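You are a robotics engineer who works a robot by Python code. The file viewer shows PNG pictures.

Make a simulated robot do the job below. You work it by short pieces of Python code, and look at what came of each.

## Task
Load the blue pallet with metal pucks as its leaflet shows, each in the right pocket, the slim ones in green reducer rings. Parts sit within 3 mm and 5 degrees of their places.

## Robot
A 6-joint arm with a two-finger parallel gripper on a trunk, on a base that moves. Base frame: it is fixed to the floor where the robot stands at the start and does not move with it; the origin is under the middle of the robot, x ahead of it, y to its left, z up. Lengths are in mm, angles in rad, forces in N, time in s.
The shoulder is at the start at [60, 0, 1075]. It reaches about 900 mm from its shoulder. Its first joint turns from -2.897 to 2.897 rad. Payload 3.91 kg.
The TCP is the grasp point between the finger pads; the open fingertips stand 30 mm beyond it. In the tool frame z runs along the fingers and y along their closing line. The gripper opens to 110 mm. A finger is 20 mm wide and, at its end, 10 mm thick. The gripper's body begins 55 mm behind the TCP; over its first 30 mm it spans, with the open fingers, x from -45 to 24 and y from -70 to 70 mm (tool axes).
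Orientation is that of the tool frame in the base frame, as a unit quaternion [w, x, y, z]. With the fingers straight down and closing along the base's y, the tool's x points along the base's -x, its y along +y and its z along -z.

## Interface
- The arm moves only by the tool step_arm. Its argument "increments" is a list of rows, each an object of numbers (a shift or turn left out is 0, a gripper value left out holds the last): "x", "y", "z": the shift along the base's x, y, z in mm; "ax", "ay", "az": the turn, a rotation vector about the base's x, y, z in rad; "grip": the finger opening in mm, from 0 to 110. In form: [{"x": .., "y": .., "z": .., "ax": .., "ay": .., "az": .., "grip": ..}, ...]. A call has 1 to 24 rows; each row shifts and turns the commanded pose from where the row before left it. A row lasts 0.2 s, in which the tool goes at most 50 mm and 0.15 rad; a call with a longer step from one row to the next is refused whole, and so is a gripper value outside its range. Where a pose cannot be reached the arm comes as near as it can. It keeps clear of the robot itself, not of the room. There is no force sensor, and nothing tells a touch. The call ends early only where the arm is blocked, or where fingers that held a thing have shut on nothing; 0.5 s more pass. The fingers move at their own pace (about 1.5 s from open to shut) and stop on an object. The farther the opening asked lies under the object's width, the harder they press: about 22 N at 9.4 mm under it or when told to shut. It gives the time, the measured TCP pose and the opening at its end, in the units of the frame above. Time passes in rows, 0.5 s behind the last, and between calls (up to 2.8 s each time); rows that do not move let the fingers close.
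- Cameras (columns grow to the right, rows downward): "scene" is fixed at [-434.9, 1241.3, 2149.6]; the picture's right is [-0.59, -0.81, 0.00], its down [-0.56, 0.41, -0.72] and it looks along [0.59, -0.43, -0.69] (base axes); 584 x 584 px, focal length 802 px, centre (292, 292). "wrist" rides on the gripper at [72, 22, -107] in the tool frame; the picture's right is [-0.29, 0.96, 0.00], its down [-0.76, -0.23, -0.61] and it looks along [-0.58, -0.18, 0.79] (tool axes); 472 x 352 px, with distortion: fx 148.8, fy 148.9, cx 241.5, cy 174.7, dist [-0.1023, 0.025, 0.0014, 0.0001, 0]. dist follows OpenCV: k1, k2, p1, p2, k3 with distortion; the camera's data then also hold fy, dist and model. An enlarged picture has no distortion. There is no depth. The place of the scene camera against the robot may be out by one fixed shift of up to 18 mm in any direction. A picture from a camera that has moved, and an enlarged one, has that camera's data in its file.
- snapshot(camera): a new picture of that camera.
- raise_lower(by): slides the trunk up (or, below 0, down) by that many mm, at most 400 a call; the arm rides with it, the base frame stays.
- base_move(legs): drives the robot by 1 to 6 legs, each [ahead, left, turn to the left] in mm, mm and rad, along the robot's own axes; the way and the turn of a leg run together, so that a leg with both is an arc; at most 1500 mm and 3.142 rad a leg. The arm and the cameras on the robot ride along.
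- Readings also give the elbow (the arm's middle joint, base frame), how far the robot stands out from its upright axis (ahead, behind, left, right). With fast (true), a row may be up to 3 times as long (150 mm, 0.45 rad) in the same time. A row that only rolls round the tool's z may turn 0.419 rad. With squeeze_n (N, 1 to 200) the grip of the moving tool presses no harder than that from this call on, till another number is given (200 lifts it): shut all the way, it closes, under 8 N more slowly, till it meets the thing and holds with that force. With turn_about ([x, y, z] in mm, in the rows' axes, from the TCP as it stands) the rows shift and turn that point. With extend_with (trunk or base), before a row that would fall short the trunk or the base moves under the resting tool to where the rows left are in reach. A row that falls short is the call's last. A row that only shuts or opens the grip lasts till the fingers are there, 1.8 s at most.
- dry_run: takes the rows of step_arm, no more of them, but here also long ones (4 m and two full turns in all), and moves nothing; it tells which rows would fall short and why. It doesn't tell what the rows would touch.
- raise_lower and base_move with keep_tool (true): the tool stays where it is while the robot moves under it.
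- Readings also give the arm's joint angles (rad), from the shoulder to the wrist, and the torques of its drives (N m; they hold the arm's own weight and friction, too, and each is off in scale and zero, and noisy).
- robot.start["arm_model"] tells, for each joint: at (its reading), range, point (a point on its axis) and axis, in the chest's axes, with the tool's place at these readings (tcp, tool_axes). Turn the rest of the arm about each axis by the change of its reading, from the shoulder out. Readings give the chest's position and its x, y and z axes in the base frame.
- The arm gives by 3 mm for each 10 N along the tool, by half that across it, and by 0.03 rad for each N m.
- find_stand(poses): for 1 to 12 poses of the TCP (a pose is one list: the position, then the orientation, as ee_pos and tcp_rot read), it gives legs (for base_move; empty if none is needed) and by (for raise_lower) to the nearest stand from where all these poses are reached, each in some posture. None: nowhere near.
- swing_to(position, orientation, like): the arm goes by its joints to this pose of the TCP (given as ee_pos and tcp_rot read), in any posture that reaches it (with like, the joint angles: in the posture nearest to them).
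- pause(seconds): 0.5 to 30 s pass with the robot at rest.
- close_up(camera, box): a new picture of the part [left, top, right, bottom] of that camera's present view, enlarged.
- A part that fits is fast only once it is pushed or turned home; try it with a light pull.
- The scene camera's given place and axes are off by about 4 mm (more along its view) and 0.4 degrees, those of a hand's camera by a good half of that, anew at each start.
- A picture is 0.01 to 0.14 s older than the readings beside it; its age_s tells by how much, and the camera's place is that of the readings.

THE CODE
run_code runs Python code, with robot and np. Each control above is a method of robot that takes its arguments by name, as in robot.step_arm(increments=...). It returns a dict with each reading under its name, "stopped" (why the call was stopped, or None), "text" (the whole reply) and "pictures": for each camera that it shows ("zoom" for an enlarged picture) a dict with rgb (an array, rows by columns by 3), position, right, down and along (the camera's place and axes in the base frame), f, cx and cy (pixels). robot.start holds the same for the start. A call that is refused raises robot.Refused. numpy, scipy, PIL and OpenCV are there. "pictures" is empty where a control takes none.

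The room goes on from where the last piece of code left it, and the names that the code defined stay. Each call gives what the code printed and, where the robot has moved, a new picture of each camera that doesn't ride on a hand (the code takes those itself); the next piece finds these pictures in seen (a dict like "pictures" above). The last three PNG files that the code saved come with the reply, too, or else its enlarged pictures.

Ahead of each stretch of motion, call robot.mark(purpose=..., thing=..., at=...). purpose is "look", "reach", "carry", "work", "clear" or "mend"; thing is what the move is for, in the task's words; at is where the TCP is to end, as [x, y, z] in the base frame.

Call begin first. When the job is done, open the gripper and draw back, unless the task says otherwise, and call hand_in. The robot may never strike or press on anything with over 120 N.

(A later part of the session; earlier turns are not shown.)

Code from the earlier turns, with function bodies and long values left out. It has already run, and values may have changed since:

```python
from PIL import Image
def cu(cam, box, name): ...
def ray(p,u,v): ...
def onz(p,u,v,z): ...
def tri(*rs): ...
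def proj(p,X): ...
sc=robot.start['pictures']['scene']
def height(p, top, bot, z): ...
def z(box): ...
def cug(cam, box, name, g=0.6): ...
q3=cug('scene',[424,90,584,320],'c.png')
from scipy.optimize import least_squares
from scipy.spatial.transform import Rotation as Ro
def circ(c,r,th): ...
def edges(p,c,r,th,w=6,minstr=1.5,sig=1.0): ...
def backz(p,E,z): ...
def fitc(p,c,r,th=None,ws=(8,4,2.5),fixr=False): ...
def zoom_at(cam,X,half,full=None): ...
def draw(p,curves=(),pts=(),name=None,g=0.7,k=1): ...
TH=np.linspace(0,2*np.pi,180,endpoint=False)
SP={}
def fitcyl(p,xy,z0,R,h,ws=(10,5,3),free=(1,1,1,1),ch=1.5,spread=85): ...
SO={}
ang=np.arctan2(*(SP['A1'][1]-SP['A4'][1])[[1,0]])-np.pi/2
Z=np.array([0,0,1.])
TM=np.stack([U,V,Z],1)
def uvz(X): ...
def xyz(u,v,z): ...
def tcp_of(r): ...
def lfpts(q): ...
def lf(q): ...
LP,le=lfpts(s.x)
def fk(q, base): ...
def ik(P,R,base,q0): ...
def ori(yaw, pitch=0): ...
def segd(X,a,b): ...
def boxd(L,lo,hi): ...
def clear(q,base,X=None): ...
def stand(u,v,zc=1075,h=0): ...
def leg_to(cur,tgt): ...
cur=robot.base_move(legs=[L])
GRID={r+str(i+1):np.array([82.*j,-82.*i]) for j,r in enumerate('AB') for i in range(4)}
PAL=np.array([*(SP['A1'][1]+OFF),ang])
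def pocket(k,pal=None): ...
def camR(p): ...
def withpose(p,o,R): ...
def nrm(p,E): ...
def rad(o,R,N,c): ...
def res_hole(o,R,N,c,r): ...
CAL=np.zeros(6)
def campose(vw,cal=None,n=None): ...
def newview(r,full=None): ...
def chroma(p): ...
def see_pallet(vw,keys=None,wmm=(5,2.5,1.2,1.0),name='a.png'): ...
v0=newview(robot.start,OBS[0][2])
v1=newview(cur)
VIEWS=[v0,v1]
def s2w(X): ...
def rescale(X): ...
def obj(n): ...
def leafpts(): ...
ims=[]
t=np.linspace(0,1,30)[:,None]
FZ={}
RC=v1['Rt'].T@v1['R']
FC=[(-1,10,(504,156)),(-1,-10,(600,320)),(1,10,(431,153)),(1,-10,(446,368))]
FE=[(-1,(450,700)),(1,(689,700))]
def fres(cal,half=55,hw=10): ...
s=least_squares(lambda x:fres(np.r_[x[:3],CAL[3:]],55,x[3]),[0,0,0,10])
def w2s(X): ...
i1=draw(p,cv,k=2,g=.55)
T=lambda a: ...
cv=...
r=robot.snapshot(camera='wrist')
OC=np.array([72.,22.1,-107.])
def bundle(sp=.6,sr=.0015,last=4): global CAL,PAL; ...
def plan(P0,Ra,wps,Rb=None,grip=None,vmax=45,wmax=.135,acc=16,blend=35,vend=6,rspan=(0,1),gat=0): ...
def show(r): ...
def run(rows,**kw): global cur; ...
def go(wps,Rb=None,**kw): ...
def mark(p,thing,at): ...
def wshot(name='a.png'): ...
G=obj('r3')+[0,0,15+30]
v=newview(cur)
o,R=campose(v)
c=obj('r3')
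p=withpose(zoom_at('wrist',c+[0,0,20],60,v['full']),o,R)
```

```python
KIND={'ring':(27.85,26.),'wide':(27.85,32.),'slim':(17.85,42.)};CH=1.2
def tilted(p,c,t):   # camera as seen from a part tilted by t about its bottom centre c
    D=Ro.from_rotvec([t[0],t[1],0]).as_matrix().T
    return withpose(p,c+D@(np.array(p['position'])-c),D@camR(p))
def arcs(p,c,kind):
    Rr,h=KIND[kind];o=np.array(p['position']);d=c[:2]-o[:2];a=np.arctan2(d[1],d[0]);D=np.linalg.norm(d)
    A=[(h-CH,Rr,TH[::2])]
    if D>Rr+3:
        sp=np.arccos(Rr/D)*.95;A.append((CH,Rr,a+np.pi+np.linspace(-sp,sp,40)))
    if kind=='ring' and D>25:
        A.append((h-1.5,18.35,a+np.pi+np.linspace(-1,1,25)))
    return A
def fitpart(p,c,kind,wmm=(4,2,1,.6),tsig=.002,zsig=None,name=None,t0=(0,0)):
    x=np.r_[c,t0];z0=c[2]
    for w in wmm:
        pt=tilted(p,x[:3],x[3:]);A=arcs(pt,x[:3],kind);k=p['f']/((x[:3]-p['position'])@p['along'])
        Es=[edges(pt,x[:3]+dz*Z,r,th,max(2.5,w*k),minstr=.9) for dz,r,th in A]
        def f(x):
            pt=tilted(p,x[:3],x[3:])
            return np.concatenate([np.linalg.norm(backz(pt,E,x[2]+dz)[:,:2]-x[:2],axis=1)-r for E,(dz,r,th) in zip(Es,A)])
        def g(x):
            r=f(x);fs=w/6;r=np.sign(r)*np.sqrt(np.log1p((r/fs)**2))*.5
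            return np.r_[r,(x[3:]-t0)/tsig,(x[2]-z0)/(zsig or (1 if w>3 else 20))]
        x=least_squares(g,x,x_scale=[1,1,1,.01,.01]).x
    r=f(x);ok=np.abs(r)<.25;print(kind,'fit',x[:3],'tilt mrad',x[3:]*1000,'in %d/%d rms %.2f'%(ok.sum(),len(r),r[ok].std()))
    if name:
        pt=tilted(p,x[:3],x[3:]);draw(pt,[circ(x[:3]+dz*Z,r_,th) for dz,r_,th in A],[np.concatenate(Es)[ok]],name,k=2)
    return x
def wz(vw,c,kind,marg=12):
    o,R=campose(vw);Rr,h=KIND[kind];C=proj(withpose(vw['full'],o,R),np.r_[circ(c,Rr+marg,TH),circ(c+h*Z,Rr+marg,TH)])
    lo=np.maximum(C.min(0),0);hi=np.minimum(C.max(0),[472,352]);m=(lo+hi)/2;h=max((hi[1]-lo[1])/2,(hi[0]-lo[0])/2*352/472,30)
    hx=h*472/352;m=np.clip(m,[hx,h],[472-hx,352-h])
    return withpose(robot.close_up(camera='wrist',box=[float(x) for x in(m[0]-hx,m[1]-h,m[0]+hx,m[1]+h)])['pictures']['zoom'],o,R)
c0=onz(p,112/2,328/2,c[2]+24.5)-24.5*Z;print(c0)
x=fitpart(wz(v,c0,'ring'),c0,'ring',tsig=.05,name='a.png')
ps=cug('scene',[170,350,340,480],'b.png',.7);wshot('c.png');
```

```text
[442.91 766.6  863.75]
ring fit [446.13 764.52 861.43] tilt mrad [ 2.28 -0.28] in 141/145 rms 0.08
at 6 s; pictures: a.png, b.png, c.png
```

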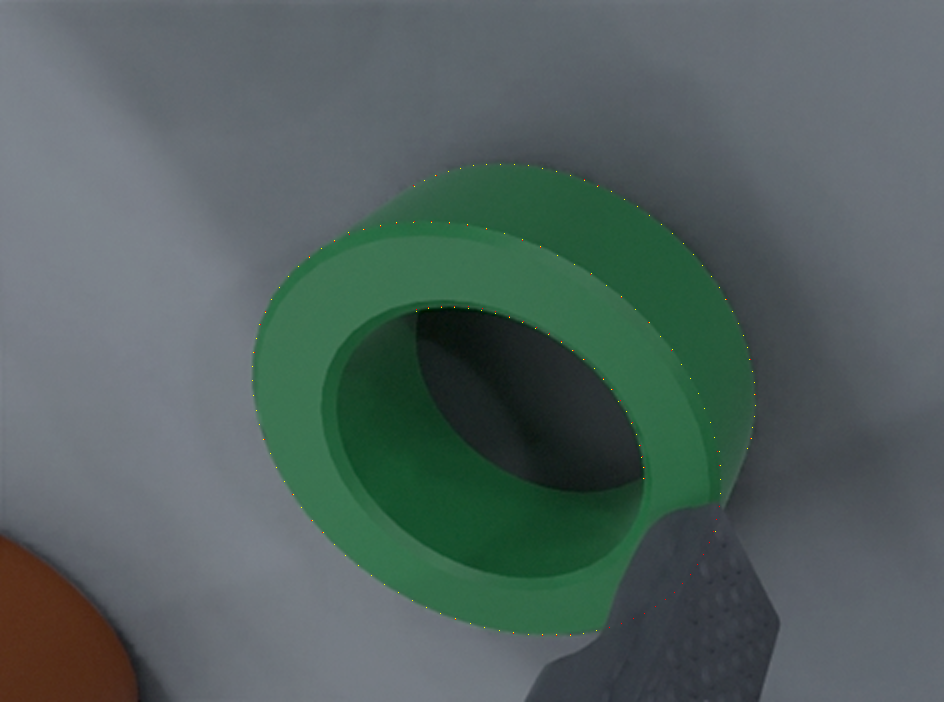

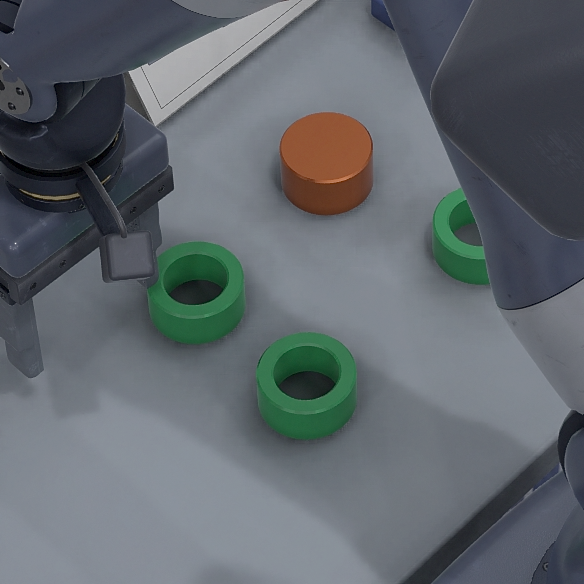

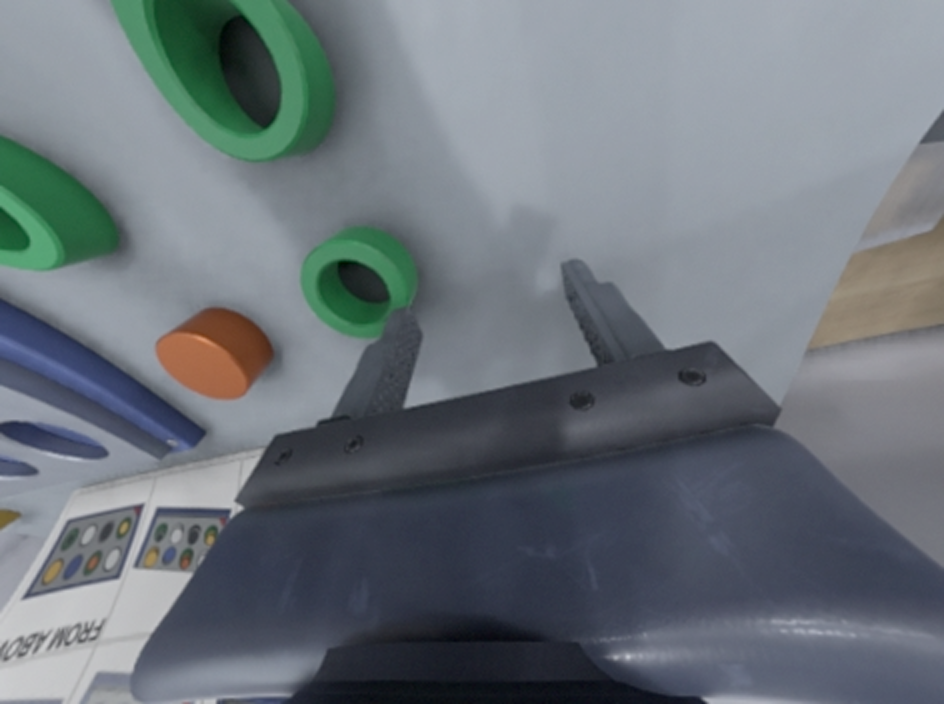

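```python
a17=np.radians(17.0);tl=np.arccos(.7938)
_r=np.array([-np.sin(a17),np.cos(a17),0]);_a=np.array([-np.sin(tl)*np.cos(a17),-np.sin(tl)*np.sin(a17),np.cos(tl)])
RC=np.stack([_r,np.cross(_a,_r),_a],1);OC=np.array([71.9,22.0,-107.3])
def newview(r=None,full=None):
    full=robot.snapshot(camera='wrist')['pictures']['wrist'] if full is None else full
    R=camR(full);Rt=R@RC.T;o=np.array(full['position']);return dict(full=full,o=o,R=R,P=o-Rt@OC,Rt=Rt,n=np.zeros(6),pk={},pz={})
def go(wps,Rb=None,**kw):
    v=newview();rows=plan(v['P'],v['Rt'],wps,Rb,**kw);print(len(rows),'rows');return run(rows)
v=newview();print(v['P'])
x=fitpart(wz(v,x[:3]+2*Z,'ring'),x[:3]+2*Z,'ring')
c=x[:3].copy();H=np.r_[c[:2],PAL[2]-32+26+30+18]
mark('mend','green reducer ring',H)
go([np.r_[v['P'][:2],H[2]+5],H],ori(0),blend=12,vmax=30)
v=newview();x=fitpart(wz(v,c,'ring'),c,'ring',name='a.png');print(v['P'])
```

```text
[458.56 831.31 915.25]
ring fit [446.14 764.46 861.38] tilt mrad [0.54 0.04] in 142/146 rms 0.08
5 rows
t 7.6 P [446.3, 763.4, 937.3] q [0.0, -0.093, 0.996, -0.001] open 75.9 J [-0.03, 0.496, 0.0, 1.897, -0.002, 0.749, 0.031] T [-0.85, -12.62, -0.96, -3.51, -0.04, -0.03, 0.04] chest [42.1, 677.7, 1075.0]  
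ring fit [445.34 763.81 862.37] tilt mrad [0.15 1.01] in 154/154 rms 0.06
[445.62 763.5  937.93]
at 8 s; pictures: scene, a.png
```

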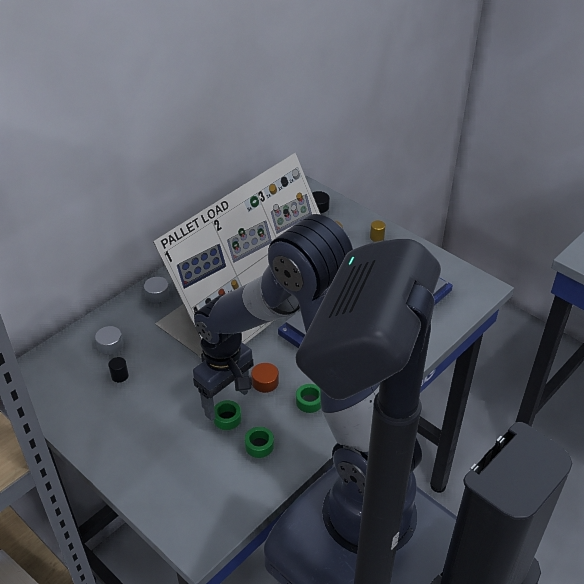

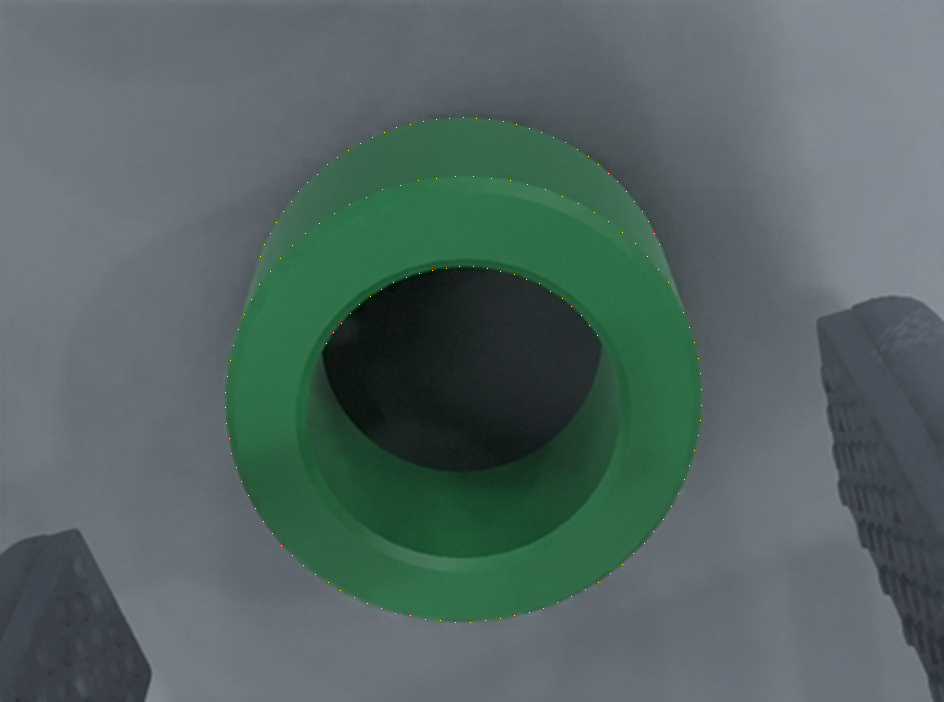

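```python
def gov(v,wps,Rb=None,tail=(),**kw):
    rows=plan(v['P'],v['Rt'],wps,Rb,**kw)+list(tail);print(len(rows),'rows');return run(rows)
def aim(v,x,kind,key,ztop,name='b.png'):
    pass
c=x[:3].copy();G=c+44.5*Z
mark('reach','green reducer ring',G)
gov(v,[G],tail=[{'grip':40}],vmax=20)
v=newview();x=fitpart(wz(v,c,'ring'),c,'ring',tsig=.03,name='c.png');held=(x[:3]-v['P'])@v['Rt'];print('held',held)
if not cur['stopped'] and 48<cur['opening']<57:
    Rb=ori(0);H=pocket('A1')+12*Z-Rb@held
    mark('carry','green reducer ring to pocket A1',H-24*Z)
    gov(v,[np.r_[v['P'][:2],H[2]+25],H+25*Z,H],Rb,blend=30)
    v=newview();see_pallet(v);VIEWS.append(v);bundle()
    x=fitpart(wz(v,v['P']+v['Rt']@held,'ring'),v['P']+v['Rt']@held,'ring',tsig=.03,name='b.png');print('to pocket',pocket('A1')-x[:3]);wshot('c.png')
```

```text
4 rows
t 9.3 P [445.6, 764.2, 907.8] q [-0.001, -0.093, 0.996, -0.001] open 54.8 J [-0.031, 0.571, 0.0, 1.915, -0.003, 0.656, 0.033] T [-0.62, -13.0, -0.82, -3.28, 0.08, 0.05, -0.01] chest [42.2, 677.7, 1075.0]  
ring fit [446.29 762.67 861.36] tilt mrad [0.1  2.45] in 147/150 rms 0.08
held [-1.14 -0.19 45.51]
12 rows
t 12.2 P [456.9, 459.1, 953.7] q [0.0, -0.097, 0.995, 0.003] open 54.8 J [0.759, 0.6, 0.0, 1.648, 0.003, 0.897, -0.771] T [-0.69, -15.52, -0.97, -4.4, 0.08, 0.01, 0.05] chest [41.8, 676.4, 1074.4]  
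A1:2/0.13 A2:41/0.09 A3:87/0.10 A4:90/0.07 B1:27/0.14 B2:14/0.15 B3:45/0.12 B4:60/0.08 n [0.4  0.36 0.75] [ 0.25 -0.53 -0.5 ]
CAL [-1.77 -2.1   2.83] [ 2.39 -1.15  2.17] half 56.69 PAL [457.33 459.01 895.1 ] 0.1962 sd [0.39 0.21 0.72] [0.53 0.37 0.81]
[[ 0.19  0.13 -0.37  0.62  0.32  0.22]
 [-0.49 -0.37 -0.07 -0.57 -0.58 -1.45]
 [ 0.31  0.24  0.44  0.25 -0.47 -0.47]]
ring fit [457.45 459.02 906.93] tilt mrad [6.96 4.48] in 139/144 rms 0.07
to pocket [ -0.12  -0.01 -11.83]
at 12 s; pictures: scene, a.png, b.png, c.png
```

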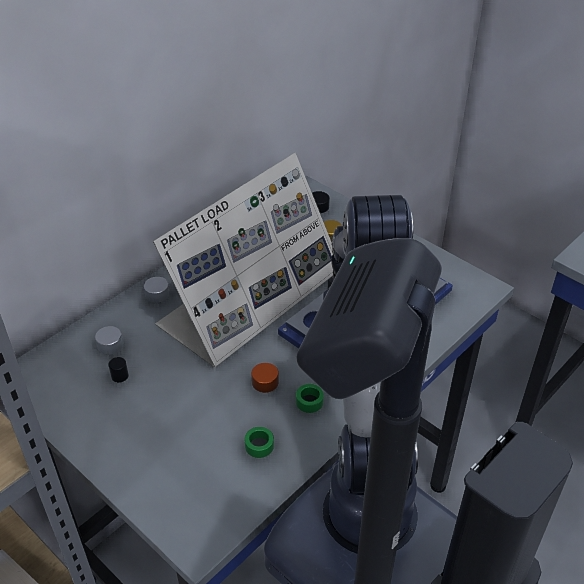

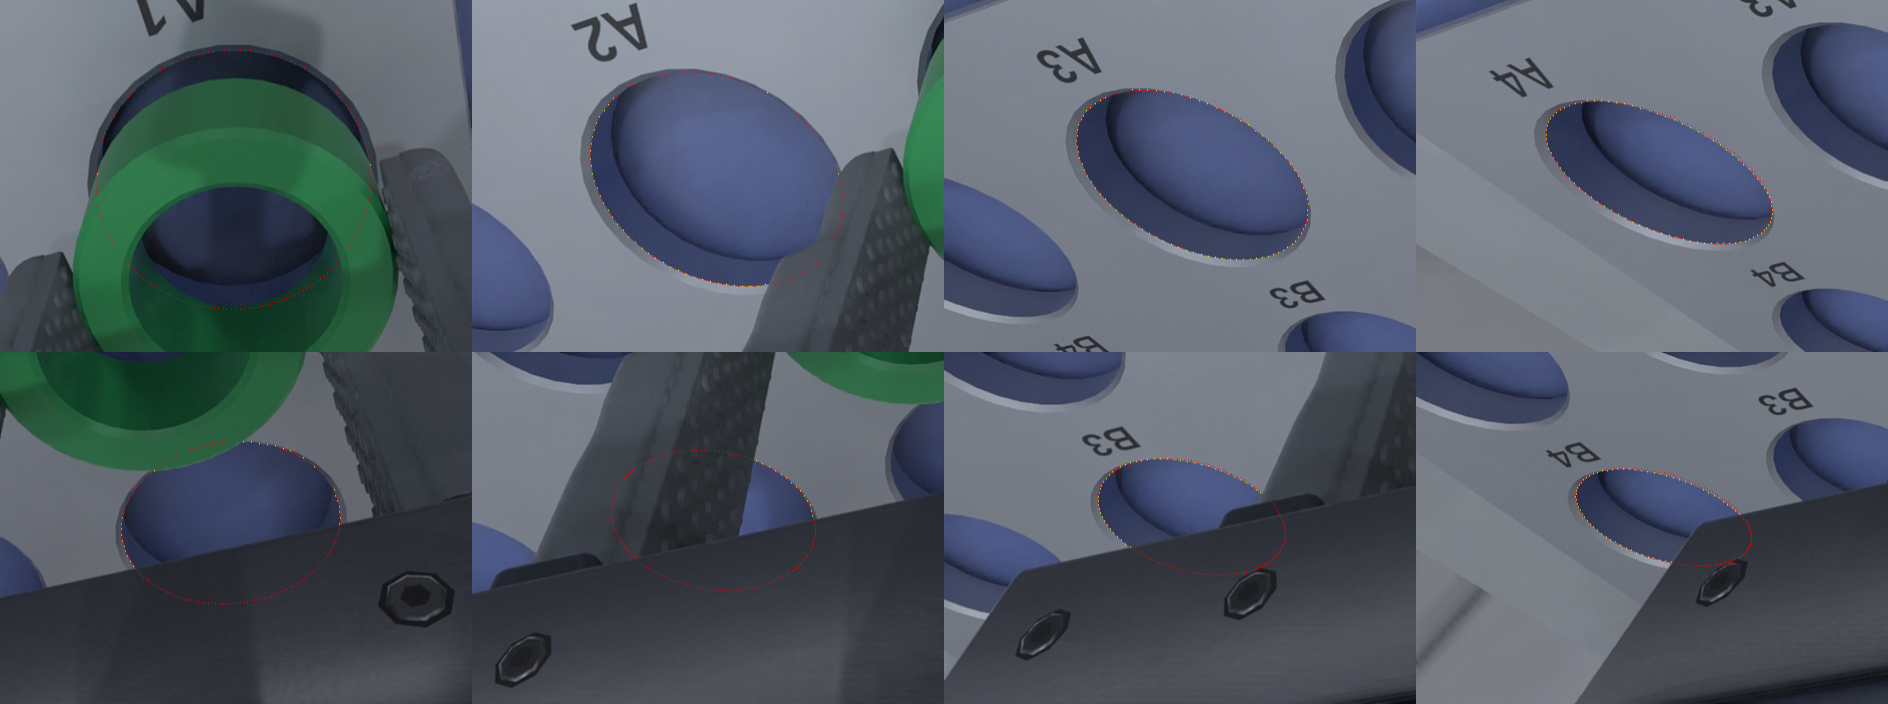

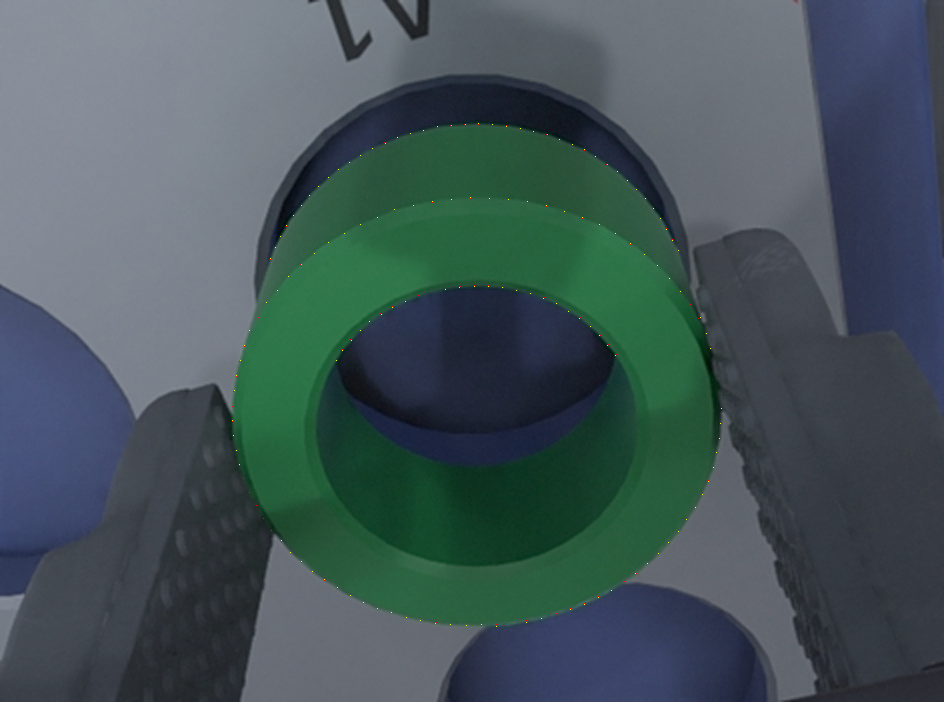

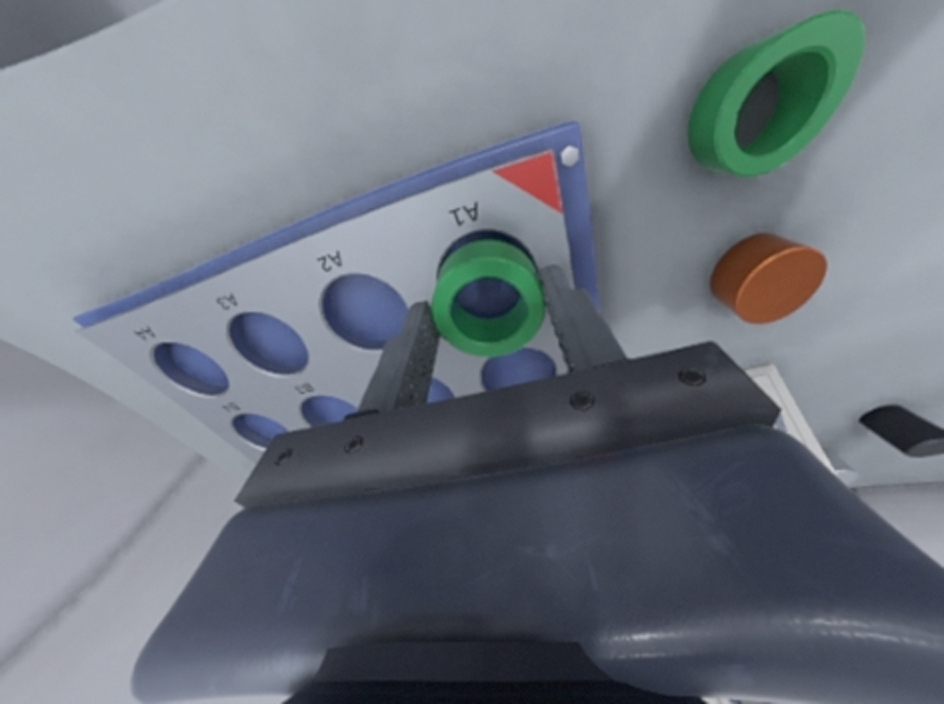

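```python
def lower(d,rot=(0,0,0),extra=0.3,steps=(.3,.25,.2,.15,.1)):
    rows=[]
    for i,s in enumerate(steps):
        k=1. if i==0 else 0.
        rows.append(dict(x=float(d[0]*k),y=float(d[1]*k),z=float((d[2]-extra)*s),ax=float(rot[0]*k),ay=float(rot[1]*k),az=0.))
    return rows
def check(kind,key,add=False,names=('a.png','b.png'),tsig=.03):
    global v,x,held
    v=newview();see_pallet(v,[k for k in GRID if k not in FILLED and k!=key],name=names[0]);VIEWS.append(v)
    if add: bundle(last=1)
    else:
        VIEWS.pop()
        def f(n):
            o,R=campose(v,n=n);return np.concatenate([res_hole(o,R,N[::2],pocket(k),28.35)/.25 for k,N in v['pk'].items()]+[n[:3]/.6,n[3:]/.0015])
        v['n']=least_squares(f,v['n'],x_scale='jac').x
    c=v['P']+v['n'][:3]+v['Rt']@held
    x=fitpart(wz(v,c,kind),c,kind,tsig=tsig,name=names[1]);h=(x[:3]-v['P']-v['n'][:3])@v['Rt']
    d=pocket(key)-12*Z-x[:3];print('to floor',d,'held',h,'was',held);held=h;return d
FILLED=[]
d=pocket('A1')-12*Z-x[:3]
run(lower(d));d=check('ring','A1')
```

```text
t 13.5 P [456.8, 459.3, 930.2] q [0.0, -0.097, 0.995, 0.003] open 54.8 J [0.757, 0.648, 0.0, 1.663, 0.005, 0.834, -0.77] T [-0.62, -15.4, -0.88, -4.6, 0.05, 0.01, 0.01] chest [41.8, 676.3, 1074.4]  
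A2:58/0.11 A3:88/0.08 A4:89/0.06 n [ 0.27 -0.25  0.47] [-0.38 -4.08 -1.4 ]
ring fit [457.93 459.49 883.08] tilt mrad [7.25 0.87] in 107/117 rms 0.09
to floor [-0.6  -0.47  0.02] held [-1.31  0.32 45.78] was [-1.14 -0.19 45.51]
at 14 s; pictures: scene, a.png, b.png
```

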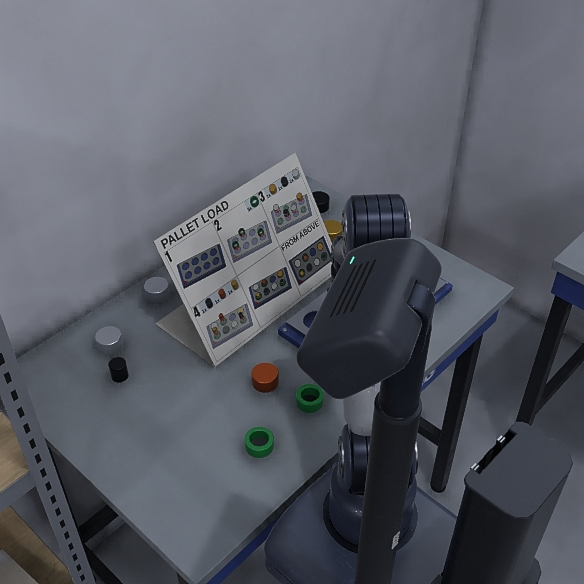

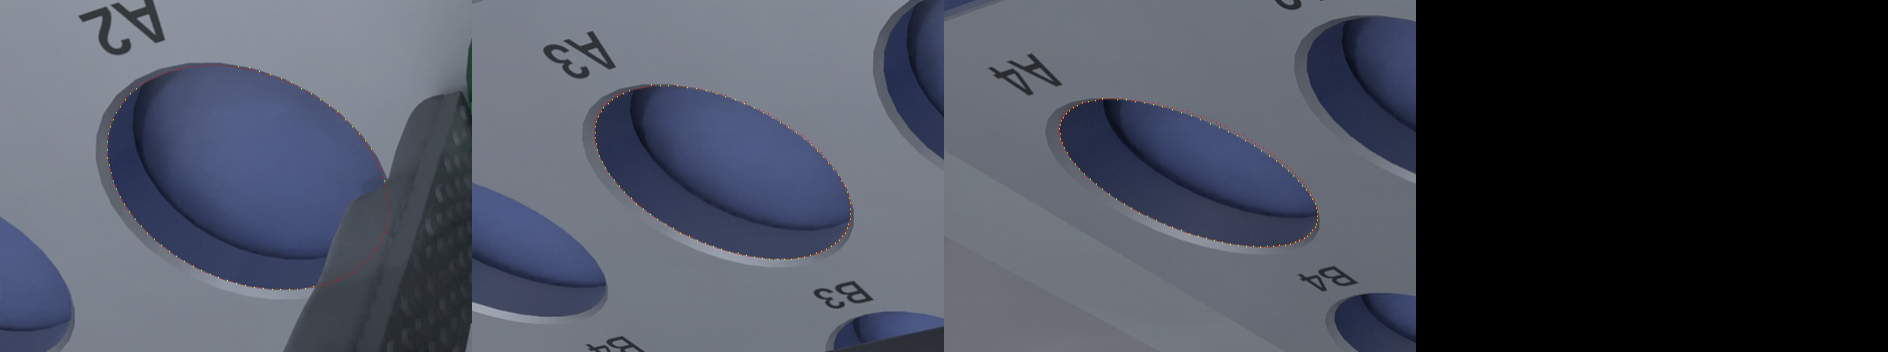

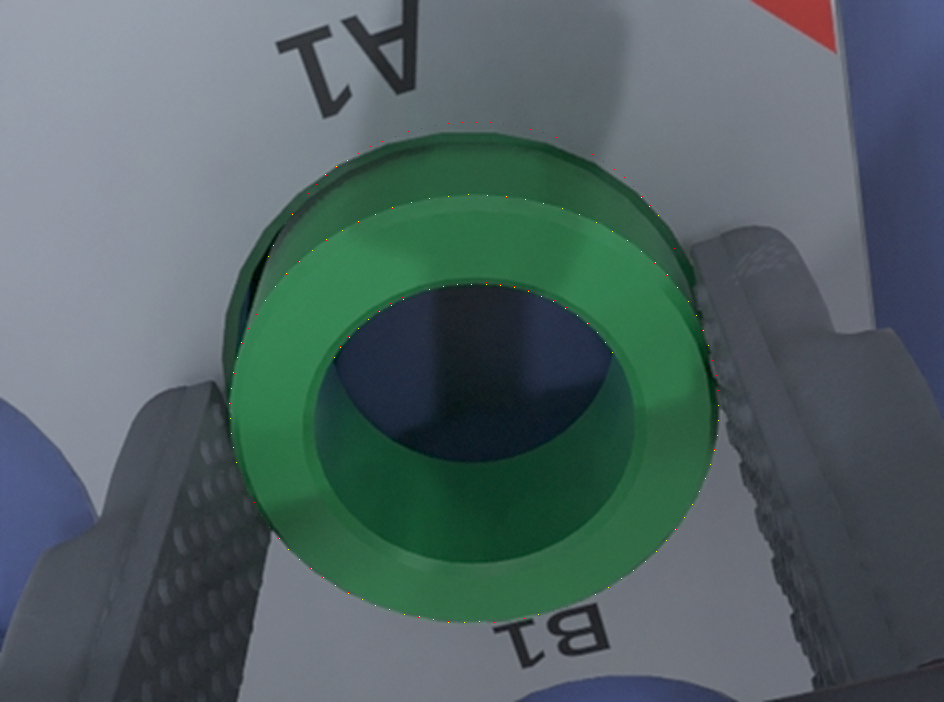

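```python
def release(thing,grip,up=22,dirv=Z):
    P=newview()['P'];mark('clear',thing,P+up*dirv)
    d=up*np.array(dirv)
    return run([{'grip':float(grip)}]+[dict(x=float(d[0]*s),y=float(d[1]*s),z=float(d[2]*s)) for s in(.4,.6)])
def see_part(c,kind,name='a.png',**kw):
    global v,x
    v=newview();x=fitpart(wz(v,c,kind),c,kind,name=name,**kw);print('moved',x[:3]-c,'TCP',v['P']);return x[:3].copy()
ZTAB=861.7
def objc(n): 
    o=np.array(sc['position']);X=np.array([*SO[n][:2],868.]);return s2w(o+(X-o)*(o[2]-863.5)/(o[2]-868))
release('green reducer ring in A1',74);FILLED.append('A1')
c=objc('r2');H=c+(26+30+18)*Z
mark('reach','green reducer ring',c+44.5*Z)
P=newview()['P'];go([(P+H)/2+20*Z,H],ori(0),blend=150,grip=76)
c=see_part(c,'ring');wshot('b.png');
```

```text
t 15.2 P [456.0, 459.4, 950.8] q [-0.001, -0.097, 0.995, 0.003] open 74.1 J [0.759, 0.604, 0.0, 1.651, 0.003, 0.89, -0.77] T [-0.48, -14.72, -0.8, -4.81, 0.07, 0.06, 0.01] chest [41.8, 676.4, 1074.4]  
10 rows
t 17.7 P [353.5, 751.9, 938.4] q [-0.001, -0.093, 0.996, -0.002] open 76.9 J [-0.059, 0.318, 0.0, 2.185, -0.009, 0.641, 0.066] T [-0.29, -7.96, -0.86, -3.39, 0.12, 0.05, -0.01] chest [41.8, 677.5, 1074.6]  
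ring fit [354.7  748.76 860.41] tilt mrad [-0.02  0.63] in 154/154 rms 0.06
moved [ 0.79 -0.71 -1.19] TCP [354.05 749.97 936.09]
at 18 s; pictures: scene, a.png, b.png
```

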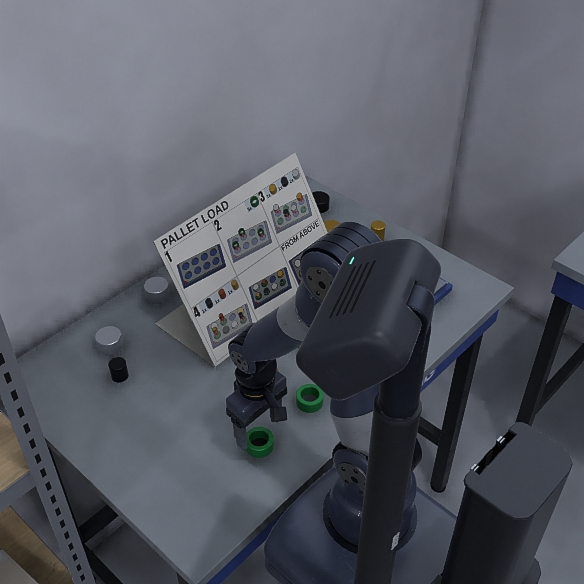

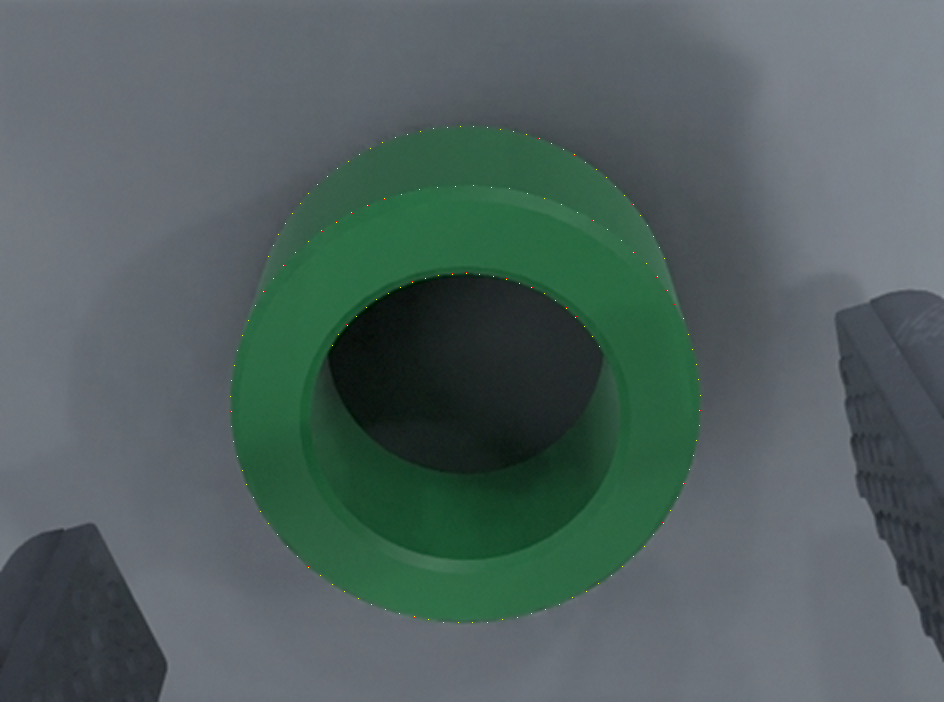

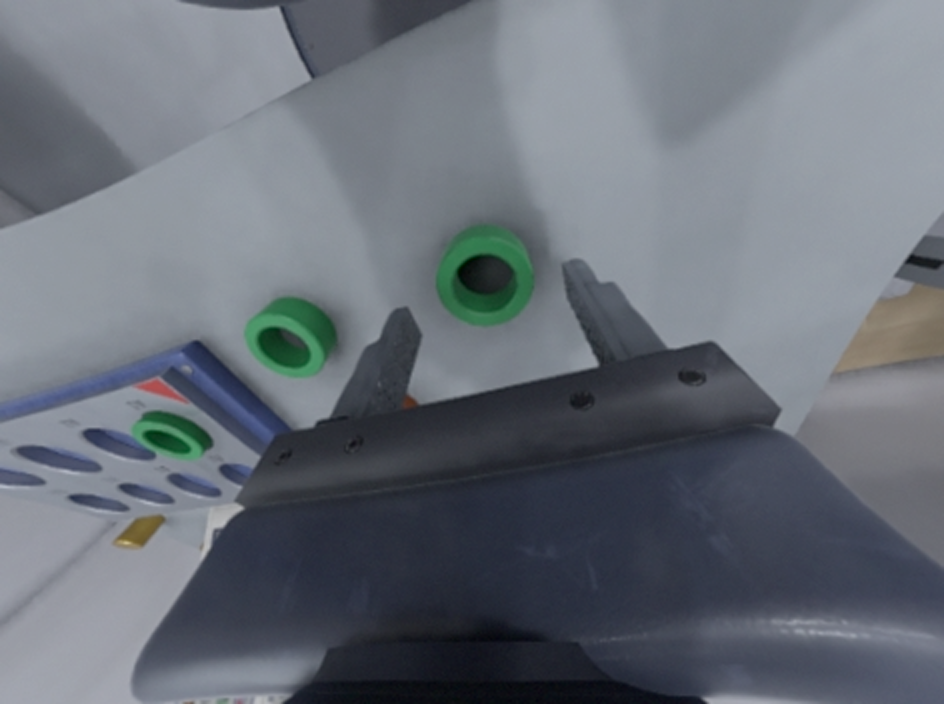

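```python
def grasp(c,kind,tip,grip,thing):
    global v,x,held
    c=see_part(c,kind,name=None);G=c+(tip+30)*Z
    mark('reach',thing,G);gov(v,[G],tail=[{'grip':grip}],vmax=20)
    v=newview();x=fitpart(wz(v,c,kind),c,kind,tsig=.03,name='c.png');held=(x[:3]-v['P'])@v['Rt'];print('held',held)
    return (not cur['stopped']) and abs(cur['opening']-2*KIND[kind][0]+1.5)<3
def carry(key,thing,Rb,hov=12,lift=25,via=None,**kw):
    H=pocket(key)+hov*Z-Rb@held
    mark('carry',thing+' to pocket '+key,H-(hov+12)*Z)
    return gov(v,(via if via is not None else [np.r_[v['P'][:2],H[2]+lift]])+[H+lift*Z,H],Rb,**{'blend':30,**kw})
if grasp(c,'ring',14.5,40,'green reducer ring'):
    carry('B2','green reducer ring',ori(0));d=check('ring','B2')
```

```text
ring fit [354.7  748.76 860.43] tilt mrad [0.09 0.59] in 153/154 rms 0.06
moved [-0.    0.    0.03] TCP [354.05 749.97 936.09]
4 rows
t 19.4 P [354.9, 749.6, 906.7] q [-0.002, -0.093, 0.996, -0.001] open 55.1 J [-0.054, 0.426, 0.0, 2.201, -0.005, 0.517, 0.059] T [-0.1, -9.56, -0.88, -1.65, 0.13, 0.13, -0.05] chest [41.9, 677.5, 1074.6]  
ring fit [354.7  751.17 860.56] tilt mrad [1.82 2.46] in 150/152 rms 0.08
held [ 0.69  0.39 44.92]
14 rows
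t 23.3 P [554.9, 392.5, 954.4] q [0.0, -0.093, 0.996, -0.001] open 55.1 J [0.763, 0.852, 0.0, 1.187, 0.0, 1.101, -0.763] T [-0.62, -20.3, -0.87, -5.47, 0.02, 0.09, 0.0] chest [42.7, 676.8, 1074.4]  
A2:88/0.05 A3:60/0.05 A4:83/0.08 B1:61/0.06 B3:38/0.06 B4:86/0.09 n [-1.15  0.18  1.02] [-0.52  0.09  0.49]
ring fit [553.57 392.25 908.49] tilt mrad [1.7  0.96] in 135/140 rms 0.08
to floor [  0.17   2.32 -25.39] held [ 0.66  0.32 45.2 ] was [ 0.69  0.39 44.92]
at 23 s; pictures: scene, c.png, a.png, b.png
```

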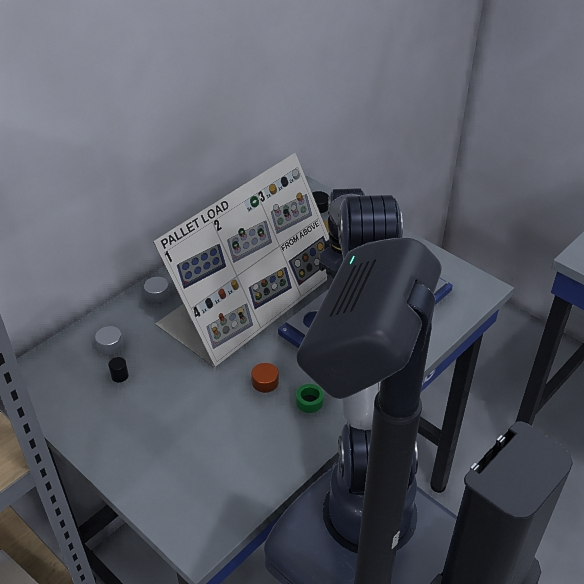

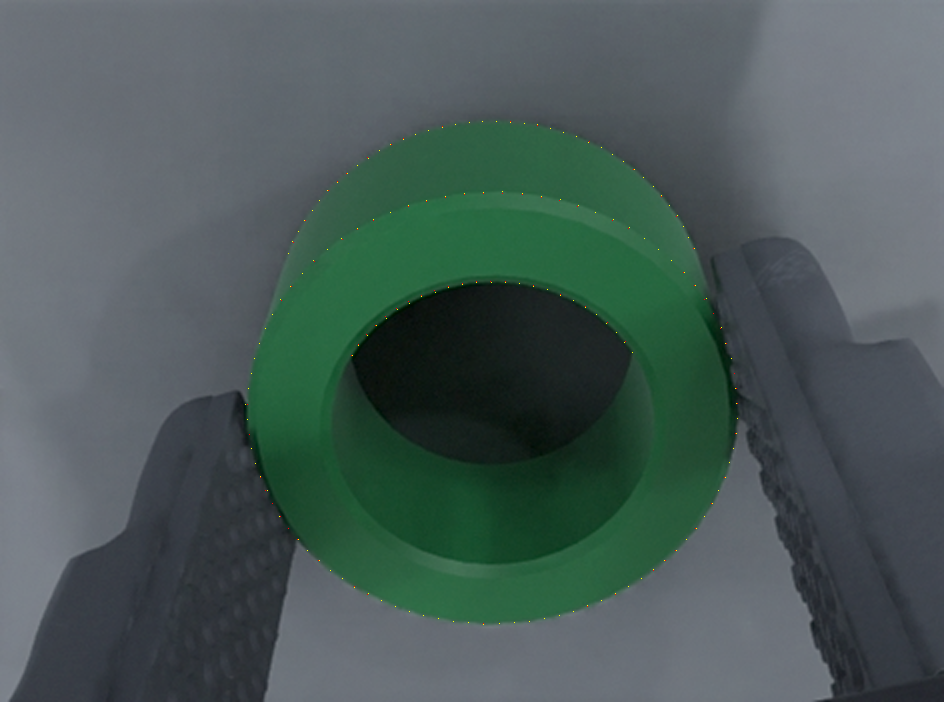

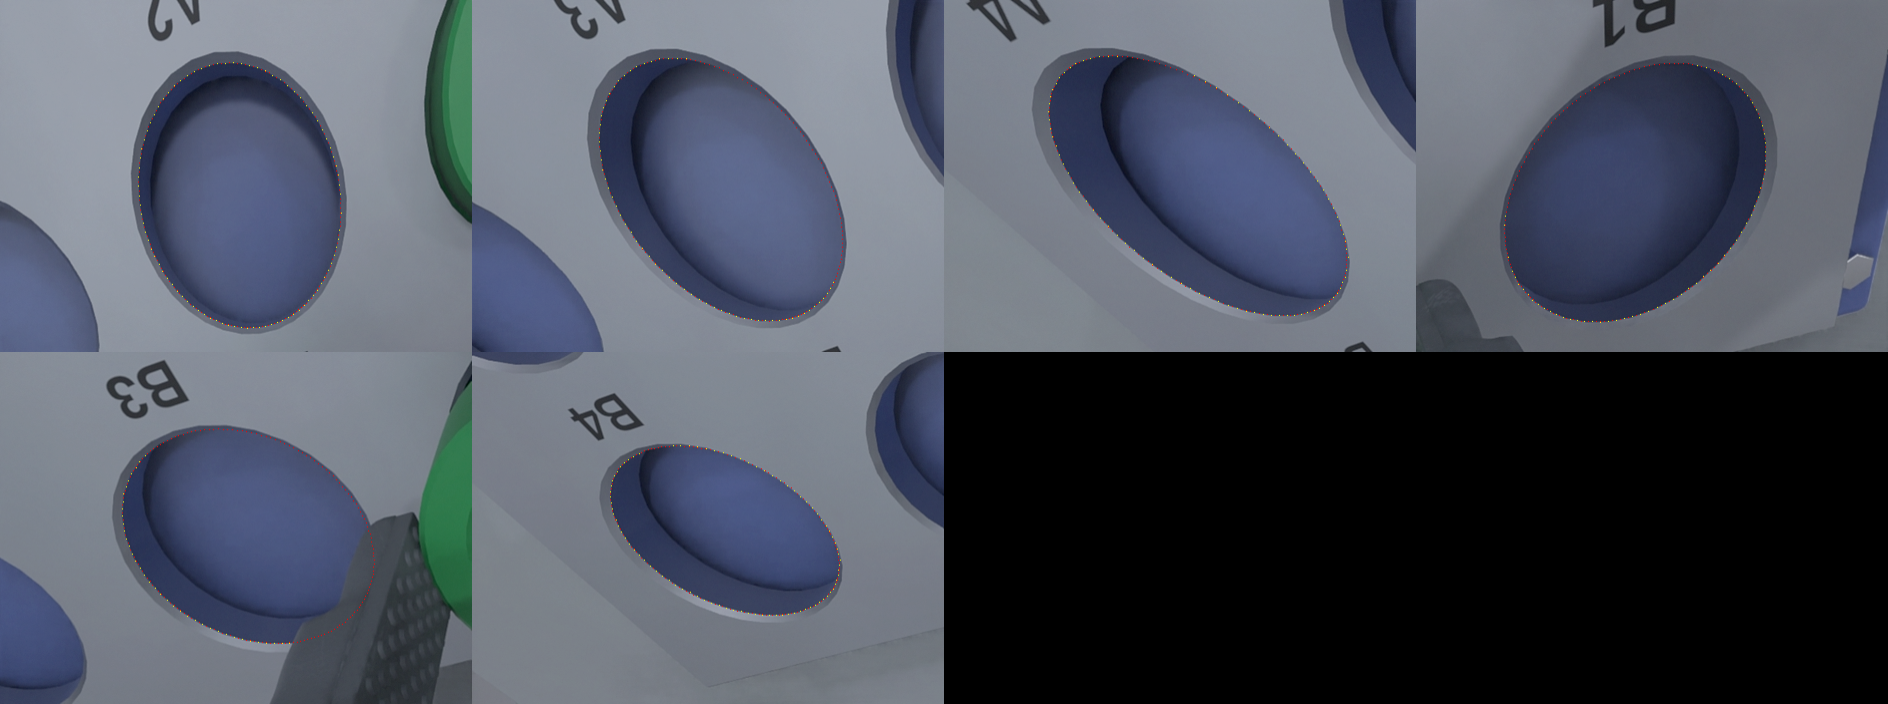

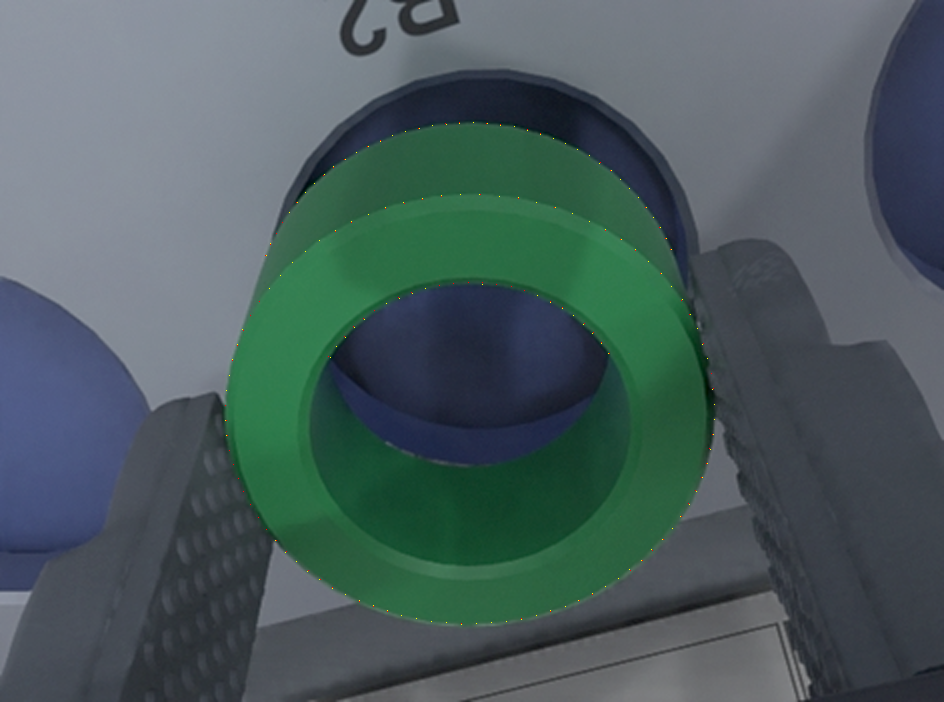

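```python
d=check('ring','B2',add=True,names=(None,None))
run(lower(d,steps=(.22,.25,.25,.18,.1)));d=check('ring','B2',names=(None,'b.png'))
```

```text
A2:89/0.05 A3:60/0.04 A4:83/0.09 B1:57/0.05 B3:38/0.06 B4:86/0.09 n [-1.15  0.19  1.02] [-0.55  0.07  0.52]
CAL [-1.77 -2.1   2.83] [ 2.55 -1.07  1.98] half 56.69 PAL [457.64 458.95 894.81] 0.1963 sd [0.39 0.2  0.72] [0.49 0.33 0.78]
[[-0.82  0.16  0.71 -0.56  0.2   0.4 ]]
ring fit [553.9  392.21 908.19] tilt mrad [2.21 1.35] in 135/142 rms 0.09
to floor [  0.17   2.31 -25.38] held [ 0.65  0.33 45.21] was [ 0.66  0.32 45.2 ]
t 24.6 P [554.9, 395.1, 927.6] q [0.0, -0.093, 0.996, -0.001] open 55.1 J [0.757, 0.888, 0.0, 1.208, 0.0, 1.044, -0.759] T [-0.66, -20.51, -0.79, -5.01, 0.04, -0.06, 0.03] chest [42.7, 676.8, 1074.4]  
A2:88/0.05 A3:59/0.06 A4:86/0.08 B1:59/0.04 B3:48/0.11 B4:88/0.09 n [-0.12 -0.48  1.14] [ 1.33 -0.93 -0.51]
ring fit [554.13 394.6  882.43] tilt mrad [-1.33 -3.17] in 103/114 rms 0.09
to floor [-0.06 -0.08  0.38] held [ 0.55  0.29 45.04] was [ 0.65  0.33 45.21]
at 25 s; pictures: scene, b.png
```

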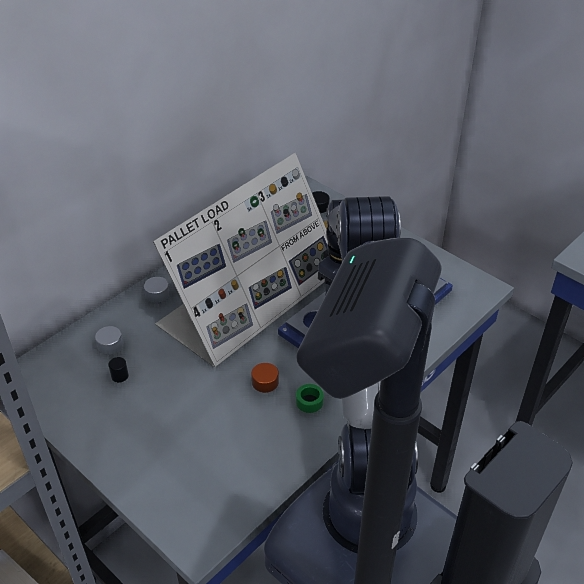

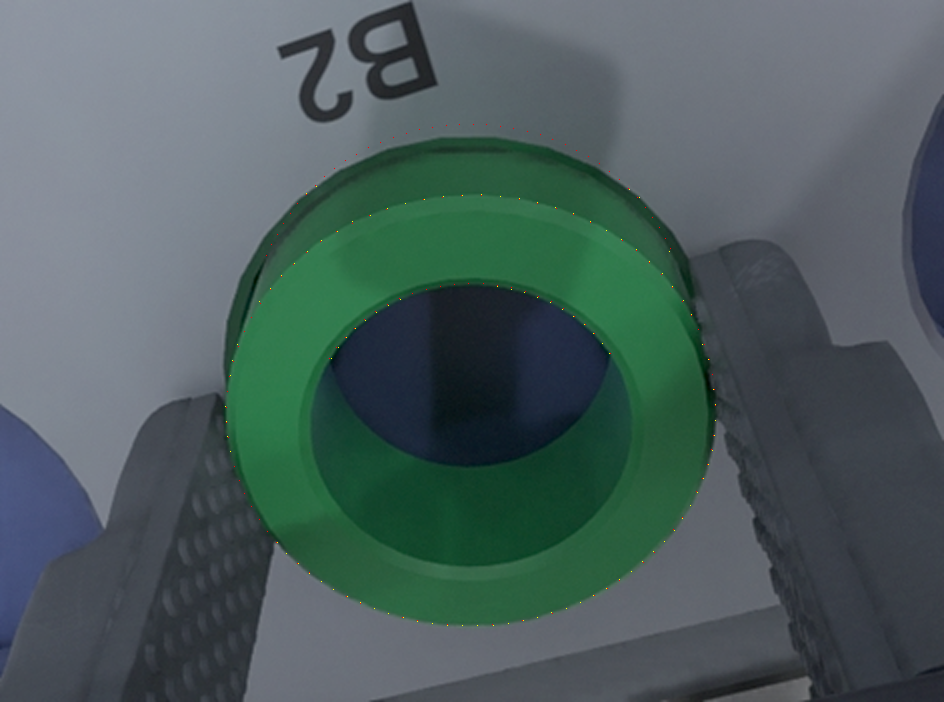

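```python
release('green reducer ring in B2',76);FILLED.append('B2')
c=objc('r1');H=c+(26+30+18)*Z
mark('reach','green reducer ring',c+44.5*Z)
P=newview()['P'];go([(P+H)/2+35*Z,H],ori(0),blend=150)
c=see_part(c,'ring');wshot('b.png');
```

```text
t 26.1 P [554.0, 394.2, 949.8] q [0.0, -0.093, 0.996, -0.001] open 76.1 J [0.759, 0.853, 0.0, 1.196, 0.0, 1.091, -0.759] T [-0.7, -19.71, -1.06, -5.53, 0.03, 0.13, 0.02] chest [42.7, 676.8, 1074.4]  
9 rows
t 29.1 P [385.2, 607.1, 935.1] q [0.0, -0.092, 0.996, -0.001] open 76.1 J [0.464, 0.393, 0.0, 2.082, -0.002, 0.667, -0.464] T [-1.09, -9.42, -0.87, -3.57, 0.04, -0.08, 0.06] chest [41.6, 676.2, 1074.5]  
ring fit [383.65 607.1  861.15] tilt mrad [0.16 0.86] in 150/151 rms 0.06
moved [-0.6   0.6  -0.16] TCP [384.23 606.85 934.6 ]
at 29 s; pictures: scene, a.png, b.png
```

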